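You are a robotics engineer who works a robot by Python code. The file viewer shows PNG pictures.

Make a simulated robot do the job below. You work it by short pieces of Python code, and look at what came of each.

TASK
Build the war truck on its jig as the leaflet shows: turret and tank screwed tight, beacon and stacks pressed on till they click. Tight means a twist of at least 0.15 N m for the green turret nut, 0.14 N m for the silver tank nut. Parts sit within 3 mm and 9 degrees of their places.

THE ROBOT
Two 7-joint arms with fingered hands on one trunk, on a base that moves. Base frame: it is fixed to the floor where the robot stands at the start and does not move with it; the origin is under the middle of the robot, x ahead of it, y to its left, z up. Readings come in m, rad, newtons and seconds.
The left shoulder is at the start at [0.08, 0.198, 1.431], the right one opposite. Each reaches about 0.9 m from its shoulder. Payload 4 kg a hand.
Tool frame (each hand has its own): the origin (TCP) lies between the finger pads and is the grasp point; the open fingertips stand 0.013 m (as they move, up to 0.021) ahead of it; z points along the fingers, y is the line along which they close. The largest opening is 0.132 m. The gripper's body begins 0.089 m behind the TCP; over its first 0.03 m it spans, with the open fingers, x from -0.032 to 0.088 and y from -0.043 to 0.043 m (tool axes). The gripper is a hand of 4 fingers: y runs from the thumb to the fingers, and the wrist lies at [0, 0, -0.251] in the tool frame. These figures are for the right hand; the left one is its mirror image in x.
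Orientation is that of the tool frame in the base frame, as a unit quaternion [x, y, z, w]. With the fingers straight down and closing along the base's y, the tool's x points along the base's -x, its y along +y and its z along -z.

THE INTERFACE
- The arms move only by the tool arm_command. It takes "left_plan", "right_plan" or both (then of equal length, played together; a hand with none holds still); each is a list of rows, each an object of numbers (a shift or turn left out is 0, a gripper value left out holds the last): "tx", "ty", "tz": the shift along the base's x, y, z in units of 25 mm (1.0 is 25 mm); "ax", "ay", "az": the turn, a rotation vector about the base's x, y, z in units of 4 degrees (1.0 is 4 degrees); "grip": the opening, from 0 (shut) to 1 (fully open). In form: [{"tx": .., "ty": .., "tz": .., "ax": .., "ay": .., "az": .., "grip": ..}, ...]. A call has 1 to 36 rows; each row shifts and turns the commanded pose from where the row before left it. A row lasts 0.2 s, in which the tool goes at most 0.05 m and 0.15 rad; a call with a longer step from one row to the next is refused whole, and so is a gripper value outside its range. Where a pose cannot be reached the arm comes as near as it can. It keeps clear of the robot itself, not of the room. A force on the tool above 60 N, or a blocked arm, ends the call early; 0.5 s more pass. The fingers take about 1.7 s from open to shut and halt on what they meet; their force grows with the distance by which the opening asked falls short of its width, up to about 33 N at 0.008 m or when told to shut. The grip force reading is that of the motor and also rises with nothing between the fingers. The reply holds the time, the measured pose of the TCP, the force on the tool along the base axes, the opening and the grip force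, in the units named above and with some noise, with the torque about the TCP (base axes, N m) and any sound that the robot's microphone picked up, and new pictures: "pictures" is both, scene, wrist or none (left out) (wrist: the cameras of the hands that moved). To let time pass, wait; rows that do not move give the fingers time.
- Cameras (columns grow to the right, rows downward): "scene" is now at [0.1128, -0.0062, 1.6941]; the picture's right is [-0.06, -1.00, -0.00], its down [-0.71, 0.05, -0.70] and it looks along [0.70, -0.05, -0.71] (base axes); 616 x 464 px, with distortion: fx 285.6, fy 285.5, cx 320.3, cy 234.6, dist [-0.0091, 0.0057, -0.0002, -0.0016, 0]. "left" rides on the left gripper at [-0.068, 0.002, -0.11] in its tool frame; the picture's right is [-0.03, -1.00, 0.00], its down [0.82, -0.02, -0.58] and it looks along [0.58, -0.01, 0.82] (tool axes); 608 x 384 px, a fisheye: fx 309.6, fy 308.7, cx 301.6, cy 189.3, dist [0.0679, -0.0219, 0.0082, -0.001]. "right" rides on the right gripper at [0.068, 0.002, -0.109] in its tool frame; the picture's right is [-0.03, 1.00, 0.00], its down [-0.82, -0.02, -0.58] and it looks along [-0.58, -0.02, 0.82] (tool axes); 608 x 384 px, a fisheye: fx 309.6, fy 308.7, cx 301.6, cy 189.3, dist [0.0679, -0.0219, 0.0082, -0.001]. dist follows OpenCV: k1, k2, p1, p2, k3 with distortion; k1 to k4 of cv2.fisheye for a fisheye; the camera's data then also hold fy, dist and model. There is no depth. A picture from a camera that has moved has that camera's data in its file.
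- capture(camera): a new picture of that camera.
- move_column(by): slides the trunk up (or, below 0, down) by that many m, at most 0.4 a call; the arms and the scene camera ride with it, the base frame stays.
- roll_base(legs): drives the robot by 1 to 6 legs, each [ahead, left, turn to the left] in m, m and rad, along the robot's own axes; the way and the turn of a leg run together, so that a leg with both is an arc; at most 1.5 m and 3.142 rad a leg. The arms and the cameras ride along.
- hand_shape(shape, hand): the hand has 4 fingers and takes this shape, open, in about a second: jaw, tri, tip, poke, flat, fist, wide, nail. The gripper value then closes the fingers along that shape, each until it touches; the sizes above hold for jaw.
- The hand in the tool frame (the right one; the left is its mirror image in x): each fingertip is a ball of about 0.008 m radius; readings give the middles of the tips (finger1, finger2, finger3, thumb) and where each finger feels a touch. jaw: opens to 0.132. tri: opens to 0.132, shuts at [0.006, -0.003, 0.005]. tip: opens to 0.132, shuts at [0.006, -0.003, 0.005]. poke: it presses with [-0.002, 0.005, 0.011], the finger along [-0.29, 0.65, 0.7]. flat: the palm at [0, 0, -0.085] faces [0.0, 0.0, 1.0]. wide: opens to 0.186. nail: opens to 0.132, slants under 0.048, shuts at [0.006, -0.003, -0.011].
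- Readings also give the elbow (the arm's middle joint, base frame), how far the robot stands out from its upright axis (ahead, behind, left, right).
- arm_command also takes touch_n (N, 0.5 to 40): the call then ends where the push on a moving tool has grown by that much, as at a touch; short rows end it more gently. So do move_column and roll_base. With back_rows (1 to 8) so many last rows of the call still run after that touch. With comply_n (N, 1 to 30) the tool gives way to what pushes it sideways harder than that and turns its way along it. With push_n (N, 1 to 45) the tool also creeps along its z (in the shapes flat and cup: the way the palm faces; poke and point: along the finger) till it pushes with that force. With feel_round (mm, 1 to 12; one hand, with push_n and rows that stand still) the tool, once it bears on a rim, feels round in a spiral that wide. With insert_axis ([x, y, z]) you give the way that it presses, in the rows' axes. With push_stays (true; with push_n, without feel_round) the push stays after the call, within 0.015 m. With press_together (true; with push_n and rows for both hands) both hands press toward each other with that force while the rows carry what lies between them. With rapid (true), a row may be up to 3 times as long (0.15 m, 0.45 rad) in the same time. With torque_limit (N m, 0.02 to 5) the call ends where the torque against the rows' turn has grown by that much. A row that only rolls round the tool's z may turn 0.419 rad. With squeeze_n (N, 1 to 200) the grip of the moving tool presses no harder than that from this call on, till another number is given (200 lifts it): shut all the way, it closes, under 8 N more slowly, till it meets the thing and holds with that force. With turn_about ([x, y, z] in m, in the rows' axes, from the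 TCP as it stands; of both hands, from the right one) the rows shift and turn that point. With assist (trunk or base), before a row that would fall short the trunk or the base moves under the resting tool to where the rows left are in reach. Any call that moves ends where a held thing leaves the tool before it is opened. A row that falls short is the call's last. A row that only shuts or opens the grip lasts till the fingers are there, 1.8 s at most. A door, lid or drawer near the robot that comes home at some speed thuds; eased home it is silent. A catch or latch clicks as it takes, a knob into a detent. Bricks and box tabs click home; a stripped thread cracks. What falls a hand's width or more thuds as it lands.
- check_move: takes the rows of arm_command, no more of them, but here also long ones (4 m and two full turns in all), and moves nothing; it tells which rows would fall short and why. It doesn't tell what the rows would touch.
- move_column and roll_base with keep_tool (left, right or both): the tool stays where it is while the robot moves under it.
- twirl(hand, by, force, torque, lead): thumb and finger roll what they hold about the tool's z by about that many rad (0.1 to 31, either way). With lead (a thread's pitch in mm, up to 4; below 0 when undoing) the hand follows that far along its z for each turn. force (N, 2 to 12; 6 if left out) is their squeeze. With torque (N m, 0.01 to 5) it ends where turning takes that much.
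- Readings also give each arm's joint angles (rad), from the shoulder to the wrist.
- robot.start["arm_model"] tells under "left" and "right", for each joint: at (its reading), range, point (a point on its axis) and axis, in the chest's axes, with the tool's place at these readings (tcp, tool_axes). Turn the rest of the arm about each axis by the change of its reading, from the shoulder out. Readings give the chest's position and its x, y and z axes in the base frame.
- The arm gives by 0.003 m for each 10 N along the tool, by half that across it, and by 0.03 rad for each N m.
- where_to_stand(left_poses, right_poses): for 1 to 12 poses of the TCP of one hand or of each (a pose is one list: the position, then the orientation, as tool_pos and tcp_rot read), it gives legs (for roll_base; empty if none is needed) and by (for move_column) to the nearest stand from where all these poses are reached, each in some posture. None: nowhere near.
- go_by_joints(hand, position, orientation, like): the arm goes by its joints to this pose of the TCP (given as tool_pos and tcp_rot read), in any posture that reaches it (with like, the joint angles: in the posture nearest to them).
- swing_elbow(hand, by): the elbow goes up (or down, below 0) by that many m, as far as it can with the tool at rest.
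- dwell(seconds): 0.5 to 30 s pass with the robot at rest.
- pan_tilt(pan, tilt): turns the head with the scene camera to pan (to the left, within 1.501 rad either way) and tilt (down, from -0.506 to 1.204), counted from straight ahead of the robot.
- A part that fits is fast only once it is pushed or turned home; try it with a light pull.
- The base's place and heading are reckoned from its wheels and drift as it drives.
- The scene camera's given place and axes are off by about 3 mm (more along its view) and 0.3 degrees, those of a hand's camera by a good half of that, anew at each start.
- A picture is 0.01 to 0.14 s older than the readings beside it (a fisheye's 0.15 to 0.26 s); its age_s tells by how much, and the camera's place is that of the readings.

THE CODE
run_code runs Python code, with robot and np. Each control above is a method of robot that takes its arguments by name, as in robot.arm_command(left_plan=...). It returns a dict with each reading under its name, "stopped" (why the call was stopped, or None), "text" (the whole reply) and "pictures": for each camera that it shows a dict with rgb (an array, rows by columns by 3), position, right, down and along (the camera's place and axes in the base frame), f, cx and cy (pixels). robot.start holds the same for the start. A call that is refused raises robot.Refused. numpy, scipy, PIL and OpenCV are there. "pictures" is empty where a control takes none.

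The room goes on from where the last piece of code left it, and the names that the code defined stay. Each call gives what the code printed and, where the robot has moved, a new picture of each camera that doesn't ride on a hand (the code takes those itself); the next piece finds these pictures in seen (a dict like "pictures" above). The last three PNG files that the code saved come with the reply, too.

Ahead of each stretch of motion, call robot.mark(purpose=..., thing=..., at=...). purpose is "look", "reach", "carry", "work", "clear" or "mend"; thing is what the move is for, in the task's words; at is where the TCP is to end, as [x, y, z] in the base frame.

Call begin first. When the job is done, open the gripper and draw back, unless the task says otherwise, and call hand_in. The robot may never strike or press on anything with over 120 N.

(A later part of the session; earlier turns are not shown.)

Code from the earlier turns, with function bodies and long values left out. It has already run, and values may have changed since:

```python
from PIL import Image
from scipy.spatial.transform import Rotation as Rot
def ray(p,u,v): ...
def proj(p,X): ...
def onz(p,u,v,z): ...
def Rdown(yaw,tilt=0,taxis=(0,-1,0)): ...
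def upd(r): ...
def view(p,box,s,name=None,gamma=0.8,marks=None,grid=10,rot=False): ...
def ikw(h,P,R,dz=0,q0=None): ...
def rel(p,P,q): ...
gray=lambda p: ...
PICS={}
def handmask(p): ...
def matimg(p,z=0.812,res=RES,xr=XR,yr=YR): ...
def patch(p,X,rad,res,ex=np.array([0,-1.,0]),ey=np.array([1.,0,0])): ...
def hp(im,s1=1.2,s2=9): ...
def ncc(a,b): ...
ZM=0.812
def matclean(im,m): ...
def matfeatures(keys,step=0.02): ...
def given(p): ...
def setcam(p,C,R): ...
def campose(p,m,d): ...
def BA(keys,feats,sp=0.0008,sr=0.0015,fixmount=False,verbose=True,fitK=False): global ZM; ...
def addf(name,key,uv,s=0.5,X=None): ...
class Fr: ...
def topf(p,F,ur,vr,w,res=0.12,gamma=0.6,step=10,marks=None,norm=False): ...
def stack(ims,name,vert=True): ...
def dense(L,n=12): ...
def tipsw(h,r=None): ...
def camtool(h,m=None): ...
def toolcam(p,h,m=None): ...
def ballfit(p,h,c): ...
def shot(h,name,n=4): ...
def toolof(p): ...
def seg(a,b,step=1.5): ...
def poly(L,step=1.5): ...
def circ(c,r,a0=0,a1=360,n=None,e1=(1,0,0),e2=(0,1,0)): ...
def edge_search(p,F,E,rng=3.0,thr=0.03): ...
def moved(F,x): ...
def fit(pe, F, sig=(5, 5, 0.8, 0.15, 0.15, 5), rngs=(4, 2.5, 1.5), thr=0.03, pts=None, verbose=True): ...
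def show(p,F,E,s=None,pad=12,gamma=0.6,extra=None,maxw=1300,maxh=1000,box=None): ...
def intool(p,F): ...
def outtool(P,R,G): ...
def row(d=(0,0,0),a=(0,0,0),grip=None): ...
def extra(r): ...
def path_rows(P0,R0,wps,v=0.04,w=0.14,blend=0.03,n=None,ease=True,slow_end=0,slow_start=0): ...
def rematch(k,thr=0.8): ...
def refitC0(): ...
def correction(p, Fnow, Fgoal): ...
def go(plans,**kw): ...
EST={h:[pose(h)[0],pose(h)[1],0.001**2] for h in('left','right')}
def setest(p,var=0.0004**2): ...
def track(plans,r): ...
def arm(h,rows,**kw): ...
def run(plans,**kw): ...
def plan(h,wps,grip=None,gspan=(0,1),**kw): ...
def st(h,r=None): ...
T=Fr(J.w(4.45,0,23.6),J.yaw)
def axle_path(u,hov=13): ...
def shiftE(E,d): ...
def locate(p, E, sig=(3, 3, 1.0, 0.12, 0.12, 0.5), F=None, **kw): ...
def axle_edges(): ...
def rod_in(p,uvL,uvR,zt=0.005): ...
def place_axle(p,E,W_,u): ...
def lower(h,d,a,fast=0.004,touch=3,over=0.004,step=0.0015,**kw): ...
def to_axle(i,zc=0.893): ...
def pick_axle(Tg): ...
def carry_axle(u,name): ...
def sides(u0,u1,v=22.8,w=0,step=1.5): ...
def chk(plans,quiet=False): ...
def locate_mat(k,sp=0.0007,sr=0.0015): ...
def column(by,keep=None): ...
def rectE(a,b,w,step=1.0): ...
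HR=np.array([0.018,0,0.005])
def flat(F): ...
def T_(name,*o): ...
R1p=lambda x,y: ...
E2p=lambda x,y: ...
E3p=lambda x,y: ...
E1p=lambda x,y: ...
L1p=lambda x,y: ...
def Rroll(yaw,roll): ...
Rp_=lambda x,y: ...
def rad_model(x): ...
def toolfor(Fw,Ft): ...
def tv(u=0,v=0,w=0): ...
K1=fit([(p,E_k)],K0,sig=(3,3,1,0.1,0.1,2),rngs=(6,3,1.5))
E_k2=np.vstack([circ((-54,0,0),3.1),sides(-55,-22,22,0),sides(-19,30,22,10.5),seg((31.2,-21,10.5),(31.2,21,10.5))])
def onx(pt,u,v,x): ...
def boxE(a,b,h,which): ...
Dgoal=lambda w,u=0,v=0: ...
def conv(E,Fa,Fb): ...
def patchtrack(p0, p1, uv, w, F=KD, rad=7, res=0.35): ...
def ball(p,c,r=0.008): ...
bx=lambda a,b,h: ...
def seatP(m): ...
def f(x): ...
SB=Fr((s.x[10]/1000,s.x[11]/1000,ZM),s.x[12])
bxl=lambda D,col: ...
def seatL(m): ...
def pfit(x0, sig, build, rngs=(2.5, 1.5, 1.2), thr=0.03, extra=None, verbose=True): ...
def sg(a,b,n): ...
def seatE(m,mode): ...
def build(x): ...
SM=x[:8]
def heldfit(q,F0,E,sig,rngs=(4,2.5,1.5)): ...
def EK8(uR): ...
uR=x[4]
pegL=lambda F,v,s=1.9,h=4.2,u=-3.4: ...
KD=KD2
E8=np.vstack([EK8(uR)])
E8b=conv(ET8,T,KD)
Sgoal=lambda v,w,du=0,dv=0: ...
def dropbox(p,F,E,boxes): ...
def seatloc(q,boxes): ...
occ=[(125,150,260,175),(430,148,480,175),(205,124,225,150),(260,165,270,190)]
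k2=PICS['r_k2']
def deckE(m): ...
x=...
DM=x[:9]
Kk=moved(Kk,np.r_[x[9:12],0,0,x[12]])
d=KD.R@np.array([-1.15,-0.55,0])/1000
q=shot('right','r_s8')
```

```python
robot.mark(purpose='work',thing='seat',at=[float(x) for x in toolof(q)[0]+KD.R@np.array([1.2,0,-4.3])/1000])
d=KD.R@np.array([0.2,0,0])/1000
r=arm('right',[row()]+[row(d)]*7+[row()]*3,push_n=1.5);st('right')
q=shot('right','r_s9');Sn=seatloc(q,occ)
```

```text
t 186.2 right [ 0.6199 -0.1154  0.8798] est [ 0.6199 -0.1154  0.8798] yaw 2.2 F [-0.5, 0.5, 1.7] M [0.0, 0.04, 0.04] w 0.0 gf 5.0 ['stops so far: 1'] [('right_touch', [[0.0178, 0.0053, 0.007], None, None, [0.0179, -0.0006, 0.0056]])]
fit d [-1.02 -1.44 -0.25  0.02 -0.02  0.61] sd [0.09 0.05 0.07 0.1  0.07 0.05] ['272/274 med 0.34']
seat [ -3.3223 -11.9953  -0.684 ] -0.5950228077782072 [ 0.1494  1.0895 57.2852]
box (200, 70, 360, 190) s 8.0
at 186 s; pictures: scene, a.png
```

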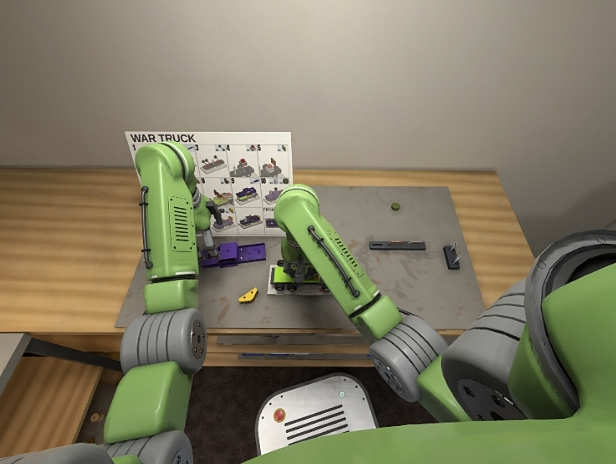

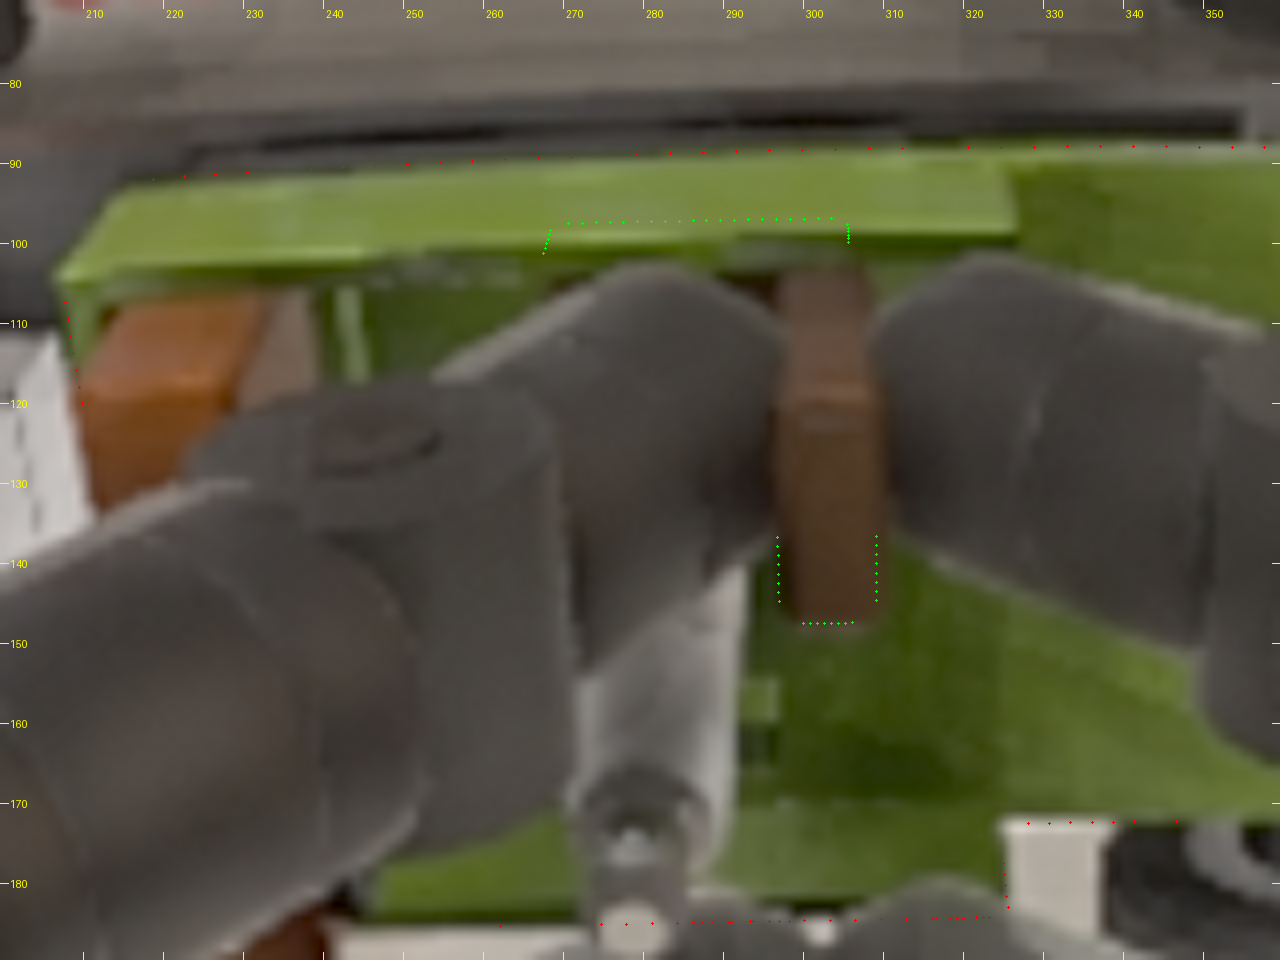

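```python
def onx(p,uv,x):
    c=toolcam(p,p['hand']);d=ray(c,*uv);return (c['position']+d*(x-c['position'][0])/d[0])*1000
for k,x,L in(('r_s4',0.0285,[(244,124),(371.5,117.5),(442.5,157.5)]),('r_s1',0.0285,[(216,129),(396,118.5),(465,163.5)]),('l_b1',-0.0285,[(141.5,133.5),(92.5,186.5),(444,141.5)]),('l_p4',-0.0285,[(218,127),(357,136.5),(152,175)])):
    print(k,[onx(PICS[k],uv,x).round(1) for uv in L],PICS[k]['tips'][[0,3]]*1000)
view(PICS['r_s1'],(60,90,560,384),2.4,'a.png',0.5)
```

```text
r_s4 [array([ 28.5, -15.9, -18.4]), array([ 28.5,  25.2, -15.3]), array([ 28.5,  39.3, -41.8])] [[18.2 10.3  6.6]
 [17.6 -7.3  7. ]]
r_s1 [array([ 28.5, -24.4, -21.2]), array([ 28.5,  33.3, -16. ]), array([ 28.5,  44.6, -44.9])] [[ 17.9  19.7   4.9]
 [ 18.  -18.9   5. ]]
l_b1 [array([-28.5,  55.9, -19.1]), array([-28.5,  56.2, -51.7]), array([-28.5, -48.9, -21. ])] [[-18.7  49.8   5.8]
 [-18.1 -50.4   5.7]]
l_p4 [array([-28.5,  28.7, -14.9]), array([-28.5, -18.1, -20.6]), array([-28.5,  40.1, -45.8])] [[-18.1  11.8   5.4]
 [-17.8  -8.6   5.2]]
at 186 s; pictures: a.png
```

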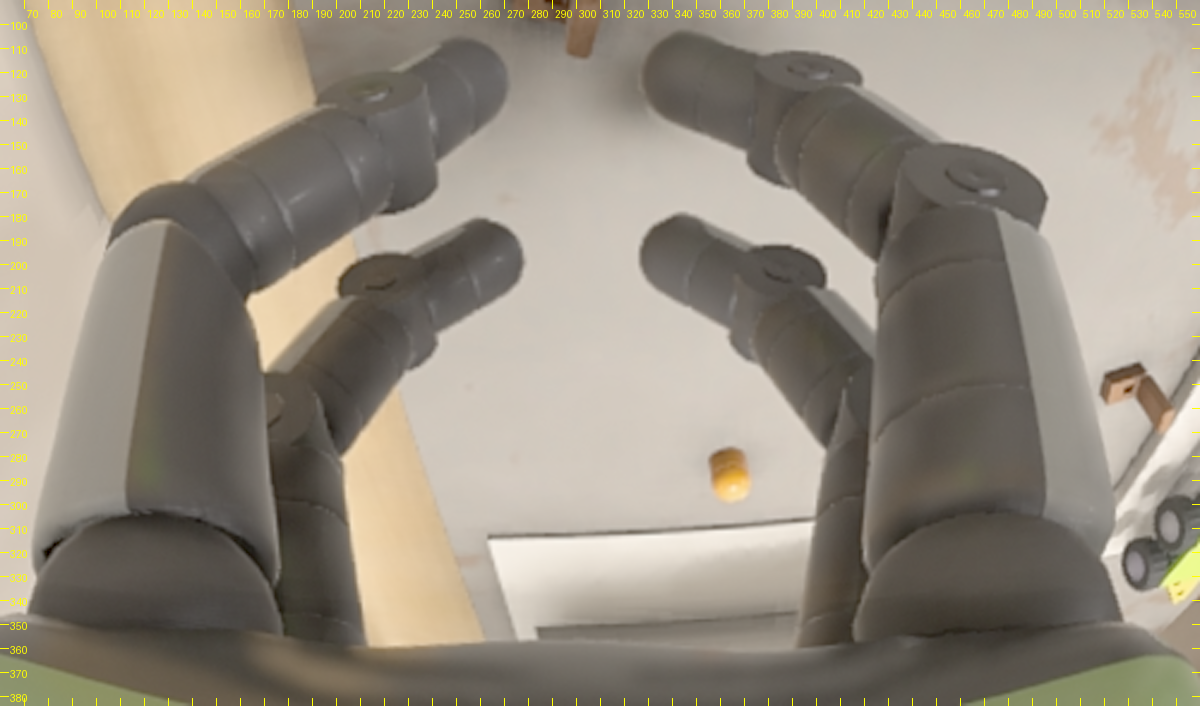

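```python
def handS(P,R,w):
    t=8+w*500;s=(t-10)/40;out=[]
    for x in(18,-18):
        for g in(1,-1):
            J_=np.array([(t,5,8),(t+14-8*s,-16-3*s,10),(39+17*s,-43-8*s,12),(35,-90,14)])
            for a,b in zip(J_[:-1],J_[1:]):
                for k in np.linspace(0,1,8): c=a+k*(b-a);out.append((x,g*c[0],c[1],c[2]))
    out=np.array(out);return P+out[:,:3]@R.T/1000,out[:,3]
def clear(P,R,w,obs):
    C,rad=handS(P,R,w);res={}
    for nm,(F,lo,hi) in obs.items():
        L=F.l(C);d=np.linalg.norm(np.maximum(0,np.maximum(np.array(lo)-L,L-np.array(hi))),axis=1)-rad;res[nm]=round(float(d.min()),1)
    return res
OBS={'fwheel':(T,(37,29.5,-10.5),(62,40,14.5)),'rwheel':(T,(-52.7,29.5,-10.5),(-27.7,40,14.5)),'deck':(T,(-88,-23,-3),(32,23,20)),'dash':(T,(20,-20,9),(30,20,30.5)),'jig':(T,(-108,-43.6,-33),(99,43.6,-23.6)),'post':(T,(-4.2,-4.2,0),(4.2,4.2,50)),'engine':(T,(37,-13,0),(72,13,34))}
p=PICS['r_s4'];print(onz(p,262,184,ZM+0.02))
RB=Rdown(SB.yaw+90);PB=SB.w(-6.0,2.5,21)-RB@HR;print(PB,T.l(PB),clear(PB,RB,0.02,OBS),clear(PB,RB,0.0,OBS))
pl=PICS['l_b1'];uv=proj(pl,SB.w(0,0,10))[0];view(pl,(int(uv[0])-25,int(uv[1])-25,int(uv[0])+25,int(uv[1])+25),14,'a.png',0.6,marks=[(SB.w(L),(0,255,0),1) for L in seatL(SM)])
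```

```text
[ 0.6885 -0.1441  0.8328]
[ 0.6872 -0.1279  0.8388] [ 6.7307 69.9345 -6.9342] {'fwheel': -4.7, 'rwheel': 13.8, 'deck': -2.5, 'dash': 3.4, 'jig': 4.5, 'post': 8.3, 'engine': 8.5} {'fwheel': -0.7, 'rwheel': 12.6, 'deck': 1.4, 'dash': 6.2, 'jig': 10.5, 'post': 12.4, 'engine': 12.5}
at 186 s; pictures: a.png
```

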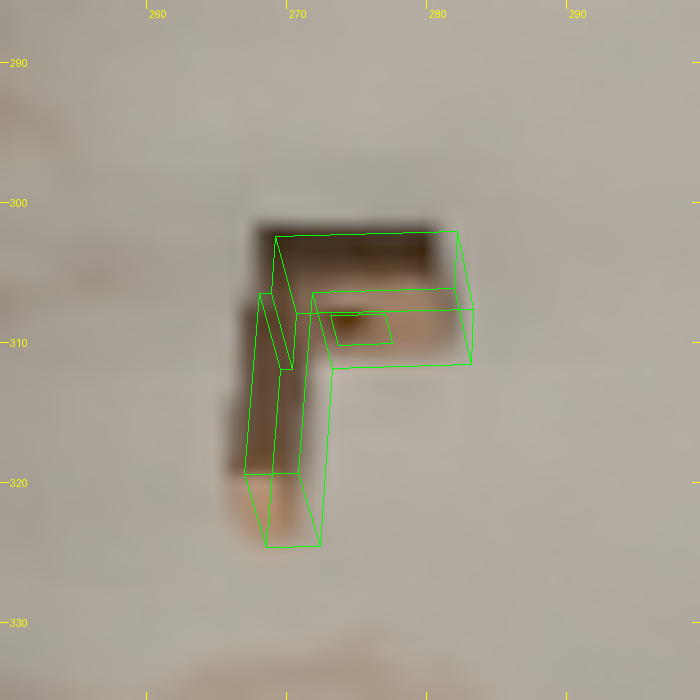

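```python
def clear(P,R,w,obs):
    C,rad=handS(P,R,w);res={}
    for nm,o in obs.items():
        L=o[0].l(C)
        if o[1]=='cv':   # cylinder along v: centre (u,w), radius, v range
            _,_,(u,w_),r_,(v0,v1)=o;d=np.hypot(np.maximum(0,np.hypot(L[:,0]-u,L[:,2]-w_)-r_),np.maximum(0,np.maximum(v0-L[:,1],L[:,1]-v1)))
        elif o[1]=='cw':
            _,_,(u,v),r_,(w0,w1)=o;d=np.hypot(np.maximum(0,np.hypot(L[:,0]-u,L[:,1]-v)-r_),np.maximum(0,np.maximum(w0-L[:,2],L[:,2]-w1)))
        else: d=np.linalg.norm(np.maximum(0,np.maximum(np.array(o[1])-L,L-np.array(o[2]))),axis=1)
        res[nm]=round(float((d-rad).min()),1)
    return res
OBS={'fwheel':(T,'cv',(49.5,2),12.5,(29.5,41)),'rwheel':(T,'cv',(-40.2,2),12.5,(29.5,41)),'wall':(T,(-20,-22,0),(32,22.5,20)),'dash':(T,(20,-20,9),(30,19.7,30.2)),'jig':(T,(-108,-43.6,-33),(99,43.6,-23.6)),'post':(T,'cw',(0,0),4.2,(0,50))}
SBn=Fr(SB.O+[-0.0008,0,0],SB.yaw)
for ps in (105.9,102,99,96):
    for roll in (0,6,10):
        RB=Rroll(ps,roll) if True else None
        if RB[0,2]>0.01: RB=Rroll(ps,-roll)
        PB=SBn.w(-6.0,2.5,21.5)-RB@HR;print(ps,roll,RB[:,2].round(2),clear(PB,RB,0.014,OBS))
```

```text
105.9 0 [ 0.  0. -1.] {'fwheel': -0.6, 'rwheel': 13.2, 'wall': -1.4, 'dash': 4.1, 'jig': 5.9, 'post': 8.7}
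105.9 6 [-0.1  -0.03 -0.99] {'fwheel': 2.1, 'rwheel': 13.0, 'wall': 3.3, 'dash': 10.0, 'jig': 7.3, 'post': 14.0}
105.9 10 [-0.17 -0.05 -0.98] {'fwheel': 4.2, 'rwheel': 13.0, 'wall': 6.5, 'dash': 13.9, 'jig': 8.3, 'post': 17.7}
102 0 [ 0.  0. -1.] {'fwheel': 0.7, 'rwheel': 11.3, 'wall': 0.2, 'dash': 3.1, 'jig': 7.1, 'post': 10.9}
102 6 [-0.1  -0.02 -0.99] {'fwheel': 3.2, 'rwheel': 11.5, 'wall': 5.2, 'dash': 9.4, 'jig': 8.4, 'post': 16.2}
102 10 [-0.17 -0.04 -0.98] {'fwheel': 5.0, 'rwheel': 11.8, 'wall': 8.3, 'dash': 13.5, 'jig': 9.4, 'post': 20.0}
99 0 [ 0.  0. -1.] {'fwheel': 1.8, 'rwheel': 10.0, 'wall': 1.6, 'dash': 2.8, 'jig': 8.2, 'post': 12.9}
99 6 [-0.1  -0.02 -0.99] {'fwheel': 4.1, 'rwheel': 10.5, 'wall': 6.8, 'dash': 9.2, 'jig': 9.4, 'post': 18.2}
99 10 [-0.17 -0.03 -0.98] {'fwheel': 5.8, 'rwheel': 11.0, 'wall': 9.9, 'dash': 13.3, 'jig': 10.3, 'post': 22.0}
96 0 [ 0.  0. -1.] {'fwheel': 3.0, 'rwheel': 8.8, 'wall': 3.1, 'dash': 2.6, 'jig': 9.4, 'post': 15.1}
96 6 [-0.1  -0.01 -0.99] {'fwheel': 5.1, 'rwheel': 9.7, 'wall': 8.3, 'dash': 9.0, 'jig': 10.6, 'post': 20.3}
96 10 [-0.17 -0.02 -0.98] {'fwheel': 6.6, 'rwheel': 10.5, 'wall': 11.5, 'dash': 13.1, 'jig': 11.5, 'post': 24.1}
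at 186 s; pictures: none, as the robot has not moved
```

```python
q=PICS['r_s9'];setest(q)
robot.mark(purpose='clear',thing='seat',at=[float(x) for x in EST['right'][0]+[0,0,0.04]])
r=arm('right',[row(grip=0.015/0.132)]);st('right')
RB=Rroll(104.5,9)
if RB[0,2]>0: RB=Rroll(104.5,-9)
PB=SBn.w(-6.0,2.5,21.5)-RB@HR;print(PB,clear(PB,RB,0.015,OBS))
P0,R0,_=EST['right']
rr=plan('right',[(P0+[0,0,0.045],R0),(np.r_[PB[:2]+[-0.005,0],0.92],Rdown(85)),(PB+[0.002,0,0.034],RB)],v=0.03,blend=0.015,slow_start=0.03,slow_end=0.02)
robot.mark(purpose='reach',thing='seat',at=[float(x) for x in PB])
r=go({'right':rr+[row()]});st('right')
q=shot('right','r_s10')
Image.fromarray(q['rgb'].astype(np.uint8)).resize((1216,768),Image.BICUBIC).save('b.png')
uv=proj(q,SBn.w(0,0,10))[0];view(q,(int(uv[0])-40,int(uv[1])-40,int(uv[0])+40,int(uv[1])+40),10,'a.png',0.6,marks=[(SBn.w(L),(0,255,0),1) for L in seatL(SM)])
```

```text
t 187.5 right [ 0.6198 -0.1154  0.8796] est [ 0.6203 -0.1169  0.8804] yaw 2.3 F [0.3, -0.1, 0.7] M [-0.04, 0.0, -0.04] w 0.0157 gf 0.1 ['stops so far: 1'] [('right_touch', [None, None, [-0.0166, -0.0131, 0.0142], None])]
[ 0.6875 -0.1276  0.8393] {'fwheel': 3.7, 'rwheel': 12.5, 'wall': 6.1, 'dash': 12.6, 'jig': 8.3, 'post': 17.4}
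t 191.3 right [ 0.6882 -0.1256  0.8727] est [ 0.6889 -0.1266  0.873 ] yaw 104.6 F [0.4, 0.6, 2.1] M [0.01, -0.03, -0.02] w 0.015 gf 0.1 ['stops so far: 1'] []
at 191 s; pictures: scene, b.png, a.png
```

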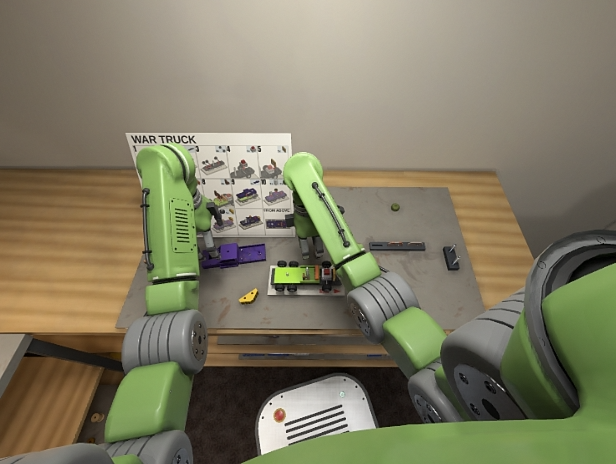

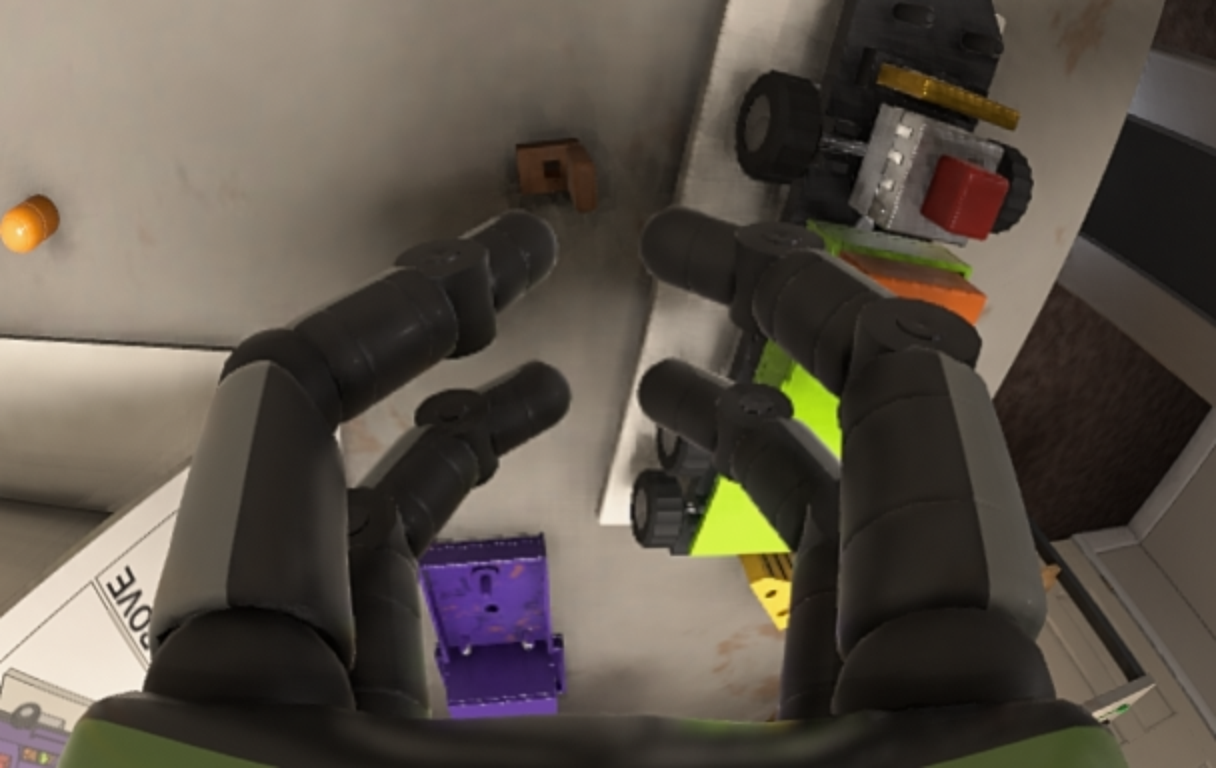

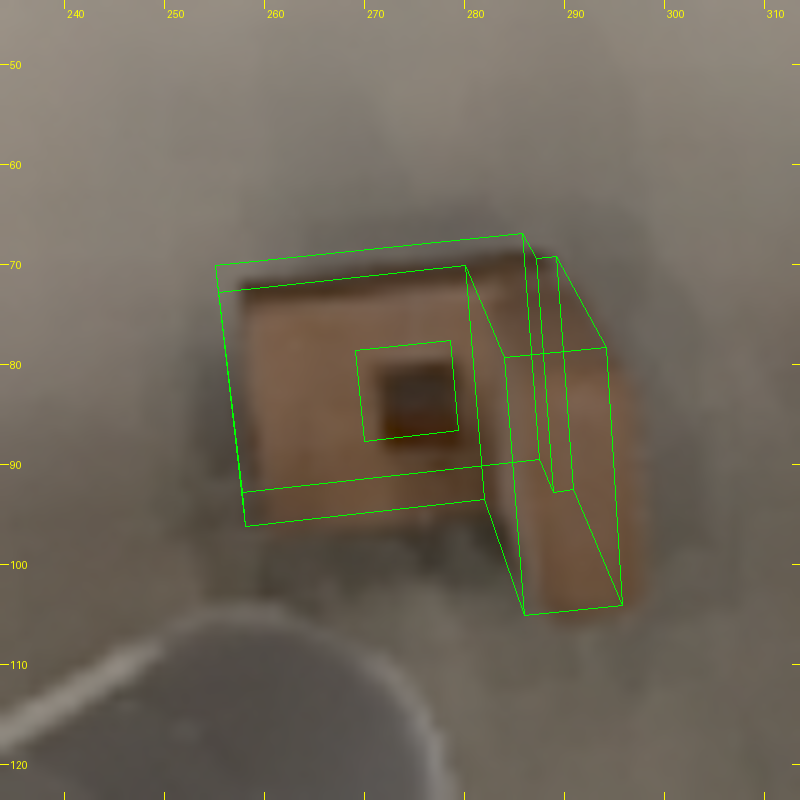

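```python
q=PICS['r_s10']
SB2=fit([(q,seatE(SM,2))],moved(SBn,np.array([-1.2,1,0,0,0,-1.5])),sig=(3,3,0.5,0.2,0.2,4),rngs=(3,2,1.2));print(SB2.O,SB2.yaw)
pl=shot('left','l_b1b')
stack([show(q,SB2,seatE(SM,2),box=(250,60,310,115),s=10),view(pl,(170,290,240,360),8,None,0.6,marks=[(Fr(KD.w(-3.9,-12.3,0),KD.yaw).w(L),(255,0,0),1) for L in seatL(SM)[:2]])],'a.png',False)
RB=Rroll(SB2.yaw+90,9)
if RB[0,2]>0: RB=Rroll(SB2.yaw+90,-9)
PB=SB2.w(-6.0,2.5,21.5)-RB@HR;print(PB,clear(PB,RB,0.015,OBS))
view(q,(320,0,540,200),5,'b.png',0.6,marks=[(T.w(circ((49.5,41,2),12.5,e1=(1,0,0),e2=(0,0,1))[:,:3]),(255,0,0),1),(KD.w([(31.2,22,10.5),(-19.8,22,10.5)]),(255,0,0),1)])
```

```text
fit d [ 0.16 -0.06 -0.27  0.03  0.02  1.33] sd [0.07 0.13 0.42 0.19 0.18 0.59] ['107/107 med 0.20']
[ 0.6965 -0.1453  0.8126] 15.722153736384199
box (250, 60, 310, 115) s 10.0
[ 0.6859 -0.127   0.839 ] {'fwheel': 3.1, 'rwheel': 12.1, 'wall': 4.3, 'dash': 11.5, 'jig': 7.3, 'post': 15.6}
at 191 s; pictures: a.png, b.png
```

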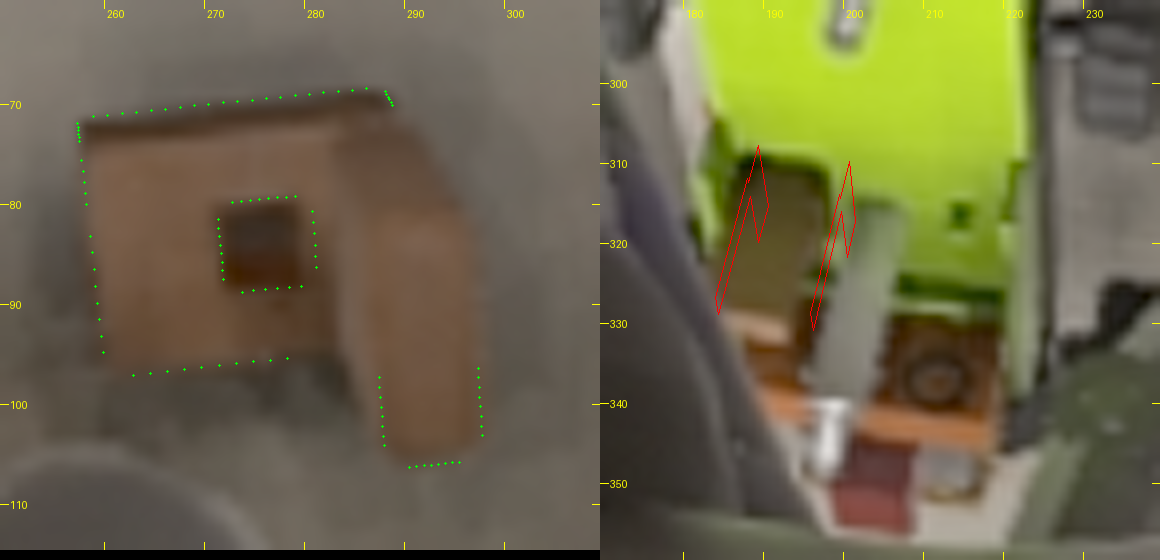

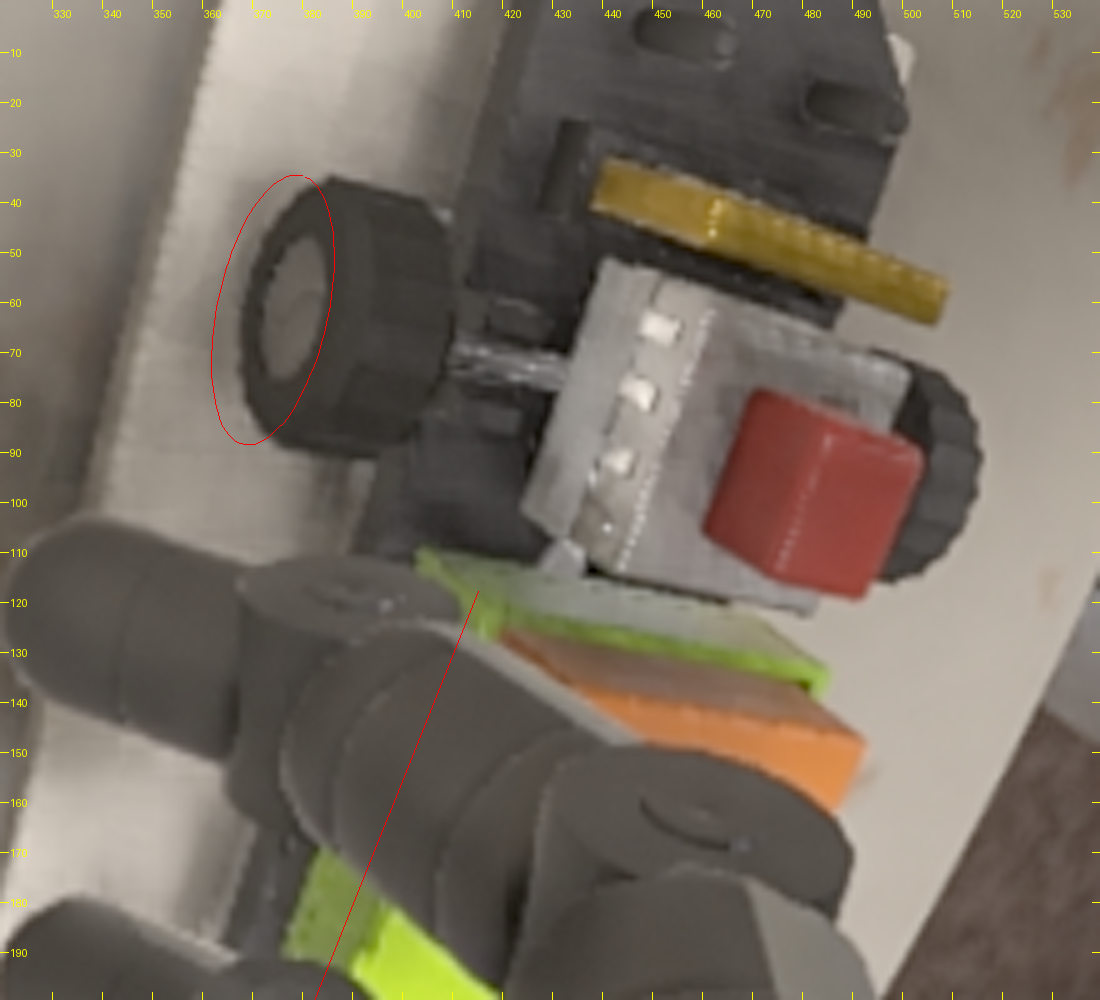

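```python
setest(q);RB=Rroll(104.8,9)
if RB[0,2]>0: RB=Rroll(104.8,-9)
PB=SB2.w(-6.0,2.3,21.3)-RB@(HR+[0,0.001,0])
rr=plan('right',[(PB,RB)],v=0.008)
robot.mark(purpose='reach',thing='seat',at=[float(x) for x in PB])
r=arm('right',rr+[row()],touch_n=3);st('right')
q=shot('right','r_s11')
SB3=fit([(q,dropbox(q,SB2,seatE(SM,1),[(200,106,280,160)]))],SB2,sig=(2,2,0.8,0.2,0.2,1),rngs=(4,2,1.2));print(intool(q,Fr(SB3.w(-6,2.3,21.3),0)).O*1000)
show(q,SB3,seatE(SM,1),box=(240,80,360,170),s=9).save('a.png')
```

```text
t 193.3 right [ 0.6876 -0.1273  0.8369] est [ 0.6873 -0.127   0.8383] yaw 105.0 F [-0.2, -0.5, 0.1] M [0.02, 0.04, -0.01] w 0.015 gf 0.0 ['stops so far: 1'] []
fit d [-0.09 -0.49 -0.78  0.11 -0.02  0.42] sd [0.08 0.17 0.48 0.19 0.18 0.5 ] ['74/74 med 0.18']
[17.5525  2.466   5.0636]
box (240, 80, 360, 170) s 9.0
at 193 s; pictures: scene, a.png
```

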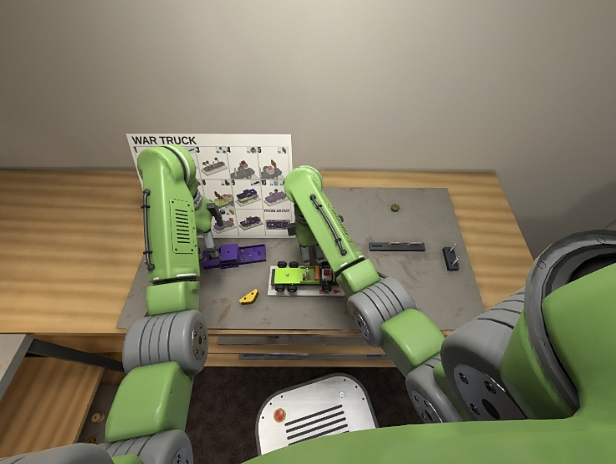

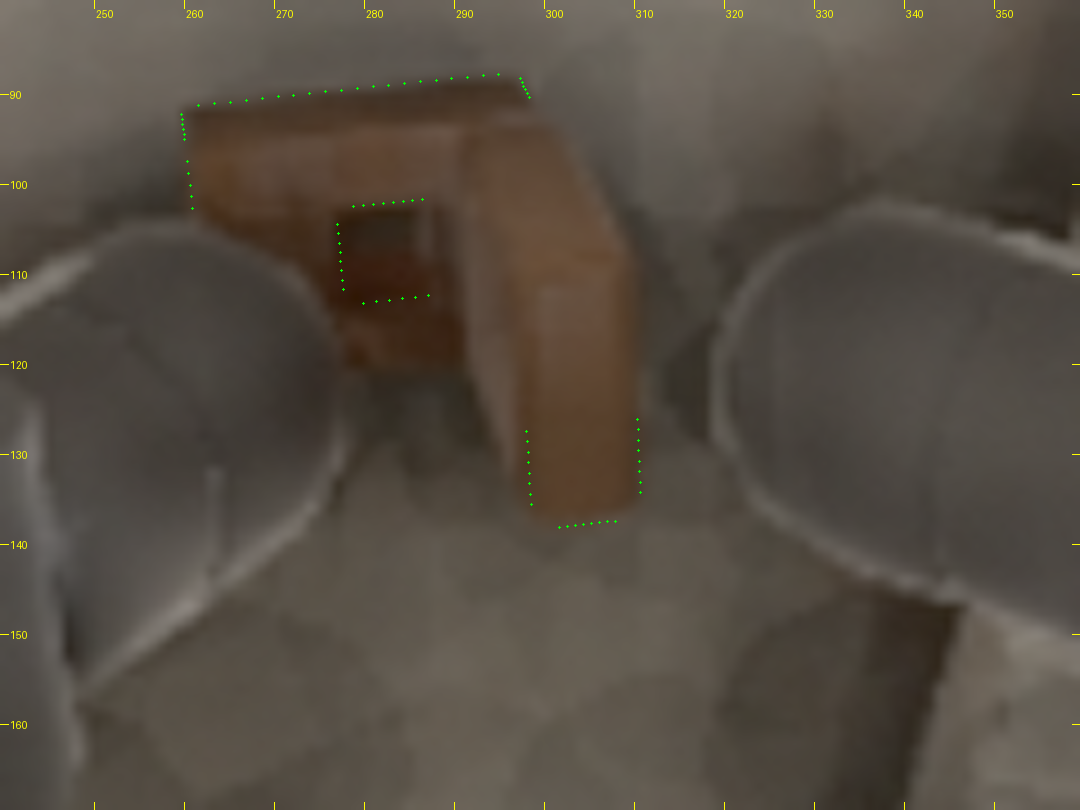

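```python
Rt=EST['right'][1]
r=arm('right',[row(0.0012*Rt[:,1],grip=0.009/0.132),row(grip=0),row()],squeeze_n=5);st('right')
q=shot('right','r_s12');print(q['tips'])
SB4=fit([(q,seatE(SM,0))],SB3,sig=(2,2,0.8,1,4,3),rngs=(4,2,1.2));St=intool(q,SB4);print(St.O*1000,np.degrees(SB4.R[2]),SB4.yaw)
show(q,SB4,seatE(SM,0),box=(240,80,360,170),s=9).save('a.png')
```

```text
t 194.8 right [ 0.687  -0.126   0.8375] est [ 0.6863 -0.1271  0.8383] yaw 105.0 F [-0.9, 0.6, 0.1] M [-0.02, -0.03, -0.02] w 0.0013 gf 5.2 ['stops so far: 1'] [('right_touch', [[0.017, 0.0022, 0.0042], None, None, [0.0188, -0.0037, 0.0057]])]
[[ 0.0183  0.0091  0.0053]
 [-0.0177  0.0068  0.0043]
 [-0.0182 -0.0064  0.0045]
 [ 0.0184 -0.0083  0.0055]]
fit d [-0.09  0.53  0.38  0.08  1.67  1.04] sd [0.15 0.2  0.64 0.52 0.56 0.97] ['56/56 med 0.21']
[19.8102 -7.334  25.4343] [-1.6657  0.2304 57.2711] 17.183232664004706
box (240, 80, 360, 170) s 9.0
at 195 s; pictures: scene, a.png
```

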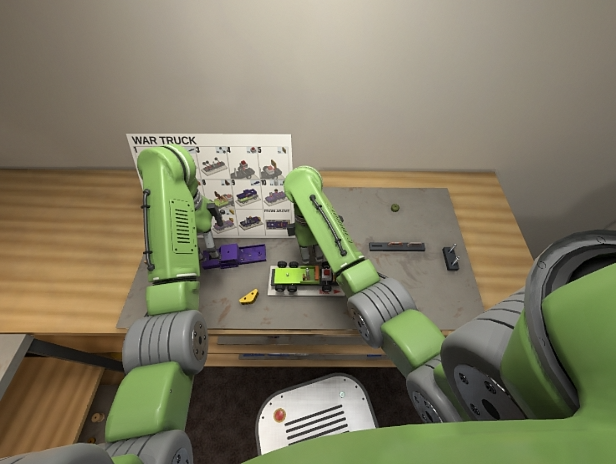

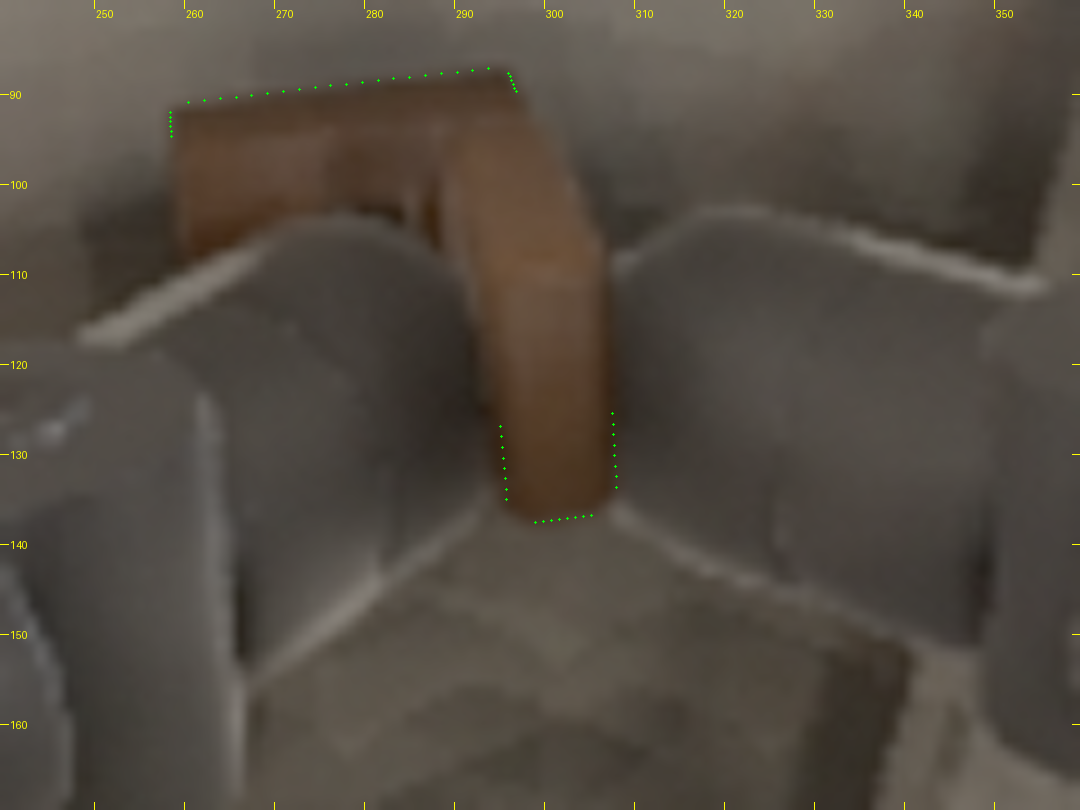

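```python
Sgoal=lambda v,w,du=0,dv=0: Fr(KD.w(-4.15+du,v+dv,w),KD.yaw)
Pg,Rg=toolfor(Sgoal(12.7,0),St);print(Pg,Rg[:,2],clear(Pg,Rg,0.002,OBS),clear(Pg,Rg,0.014,OBS))
Ph=Pg+[0.002,0,0.046];P0,R0,_=EST['right']
rr=plan('right',[(P0+[0.003,0,0.045],R0),(np.array([0.675,-0.125,0.925]),Rot.from_euler('z',-35,degrees=True).as_matrix()@R0),(Ph,Rg)],v=0.03,blend=0.02,slow_start=0.025)
robot.mark(purpose='carry',thing='seat',at=[float(x) for x in Pg])
r=go({'right':rr+[row()]});st('right')
q=shot('right','r_s13');Sn=outtool(*toolof(q),St)
show(q,Sn,seatE(SM,0),box=(120,10,470,190),s=3.5,extra=[(KD.w(E8[:,:3]),(255,0,0)),(KD.w(E8b[:,:3]),(0,0,255))]).save('a.png')
show(q,Sn,seatE(SM,0),box=(240,70,350,160),s=10).save('b.png')
```

```text
[ 0.6497 -0.1162  0.8812] [-0.0011  0.1314 -0.9913] {'fwheel': 32.4, 'rwheel': 20.3, 'wall': 1.3, 'dash': 4.6, 'jig': 44.9, 'post': 2.3} {'fwheel': 28.4, 'rwheel': 17.8, 'wall': 0.5, 'dash': 0.4, 'jig': 44.1, 'post': 3.6}
t 198.6 right [ 0.6507 -0.1185  0.9277] est [ 0.6512 -0.1173  0.9274] yaw -0.7 F [0.2, 0.2, 0.0] M [-0.02, -0.02, 0.01] w 0.0011 gf 4.9 ['stops so far: 1'] [('right_touch', [[0.0178, 0.0022, 0.004], None, None, [0.0189, -0.0031, 0.0053]])]
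box (120, 10, 470, 190) s 3.5
box (240, 70, 350, 160) s 10.0
at 199 s; pictures: scene, a.png, b.png
```

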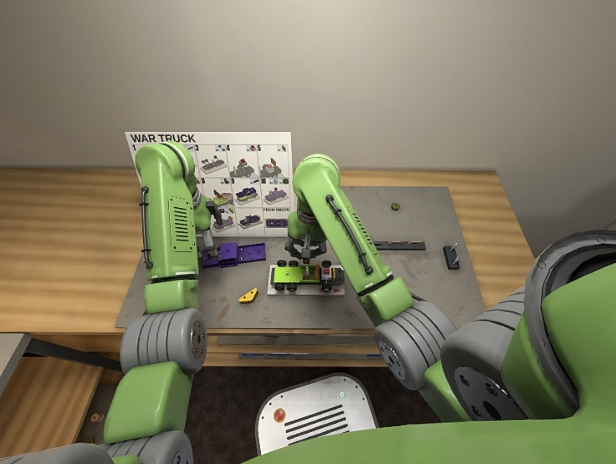

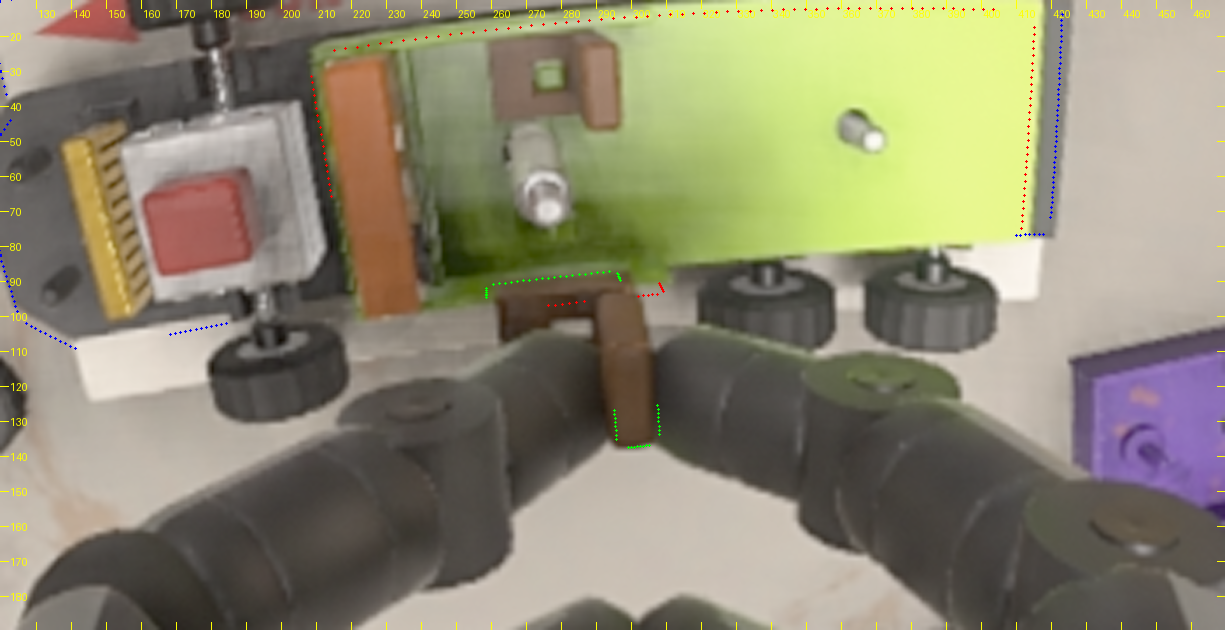

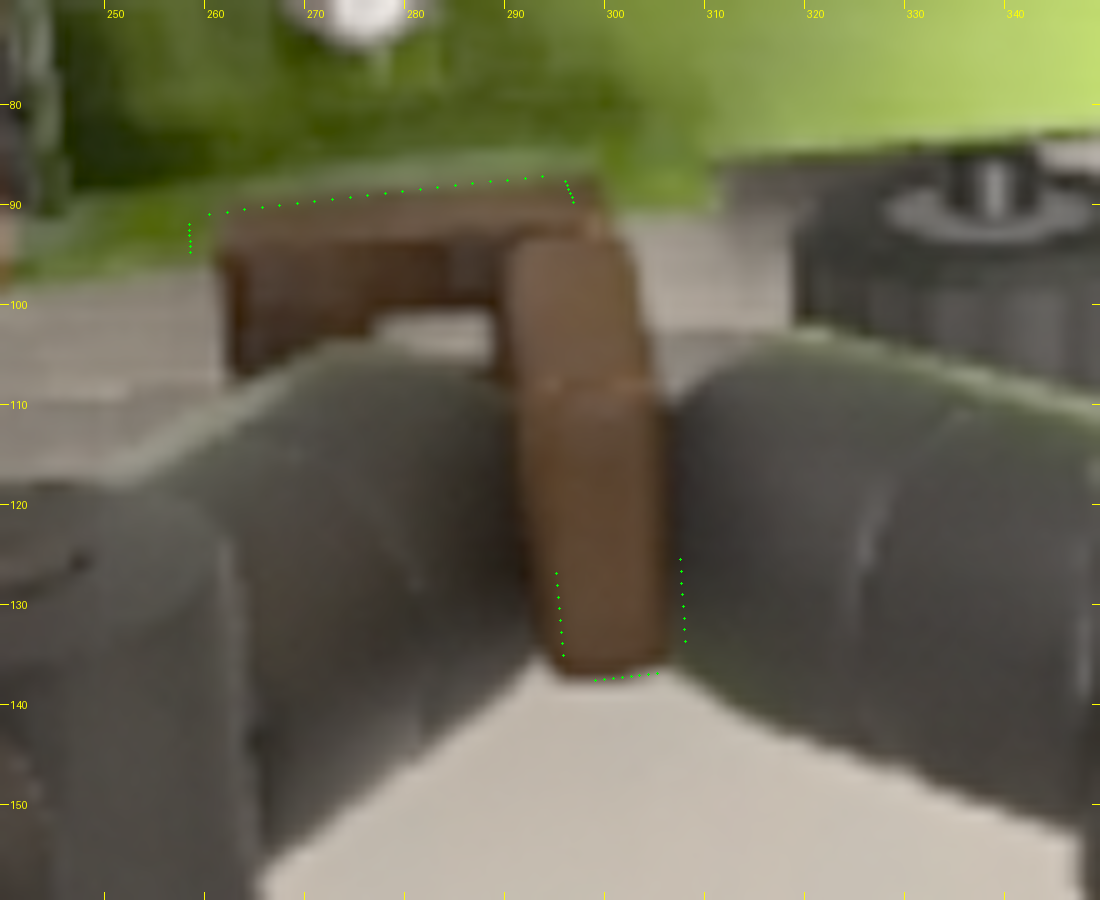

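```python
q=PICS['r_s13']
E9=np.vstack([sg((-85,-22,-1),(-22,-22,-1),30),sg((-18,-22,10.5),(29,-22,10.5),20),sg((uR,-20,0),(uR,20,0),30),sg((31.2,-20,10.5),(31.2,10,10.5),20),sg((-85,22,0),(-24,22,0),40),sg((-19.8,22,2),(-19.8,22,10),5),sg((15,22,10.5),(8,22,10.5),6)])
E9b=conv(np.vstack([seg((-97.8,-20,0),(-97.8,20,0),1.5),seg((97.8,-13,0),(97.8,13,0),1),seg((88.3,22.3,0),(97.2,14.8,0),1),seg((58,22.8,0),(80,22.8,0),1),seg((70,43.6,-23.6),(97,43.6,-23.6),2),seg((-105,43.6,-23.6),(-92,43.6,-23.6),2)]),T,KD)
locate(q,E9b,F=KD,sig=(3,3,1.5,0.12,0.12,0.5),rngs=(5,3,1.5))
KD3=fit([(q,E9)],KD,sig=(1,1,0.2,0.01,0.01,1),rngs=(3,1.5));print(T.l(KD3.O),KD3.yaw-T.yaw)
Sn0=outtool(*toolof(q),St);piv=np.array([-6,2,21.])
def pivoted(F,x,piv):
    G=moved(Fr(F.w(piv),R=F.R),np.array(x,float));return Fr(G.w(-np.array(piv)),R=G.R)
def seatEh(m):
    a,b,c,t,e,h,s,o=m
    return np.vstack([seatE(m,0),sg((a,-c+.5,t),(a,-2,t),6),sg((-s+.6,-s,t),(s-.6,-s,t),8)*[1,1,0,1,1,1]+[0,0,0,0,0,0]][:2])
x=pfit([0,0,0,0,4,0],[1,0.7,0.5,2,4,3],lambda x:[(q,pivoted(Sn0,x,piv),seatEh(SM))],rngs=(2.5,1.5,1.2))
Sn=pivoted(Sn0,x,piv);St=intool(q,Sn);print(KD3.l(Sn.O),Sn.yaw-KD3.yaw,np.degrees(Sn.R[2]))
show(q,KD3,E9,box=(110,0,470,130),s=3.5,extra=[(KD.w(E9b[:,:3]),(0,0,255))]).save('a.png')
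stack([show(q,Sn,seatEh(SM),box=(250,70,320,145),s=10),topf(q,KD3,(-18,14),(-22,22),4.3,res=0.06,gamma=0.8,step=2,norm=99.5,marks=[([(-4,-12.5),(-4,12.5)],(255,0,0))])],'b.png',False)
```

```text
fit d [-0.57 -1.58  1.94 -0.01  0.02 -1.  ] sd [0.14 0.13 0.12 0.11 0.12 0.09] ['104/104 med 0.12']
fit d [-0.02 -0.95 -0.1   0.   -0.    0.85] sd [0.07 0.07 0.13 0.01 0.01 0.08] ['151/151 med 0.26']
[ 0.3654 -0.7991  9.2491] -0.04155992277082987
x [ 0.3   0.05  0.15 -0.07  4.49 -0.64] 
sd [0.09 0.22 0.45 0.45 0.53 0.88] ['62/62 med 0.18']
[-2.2755 15.0883 45.467 ] -0.29474432474574996 [-4.2702 -0.3769 57.1352]
box (110, 0, 470, 130) s 3.5
box (250, 70, 320, 145) s 10.0
at 199 s; pictures: a.png, b.png
```

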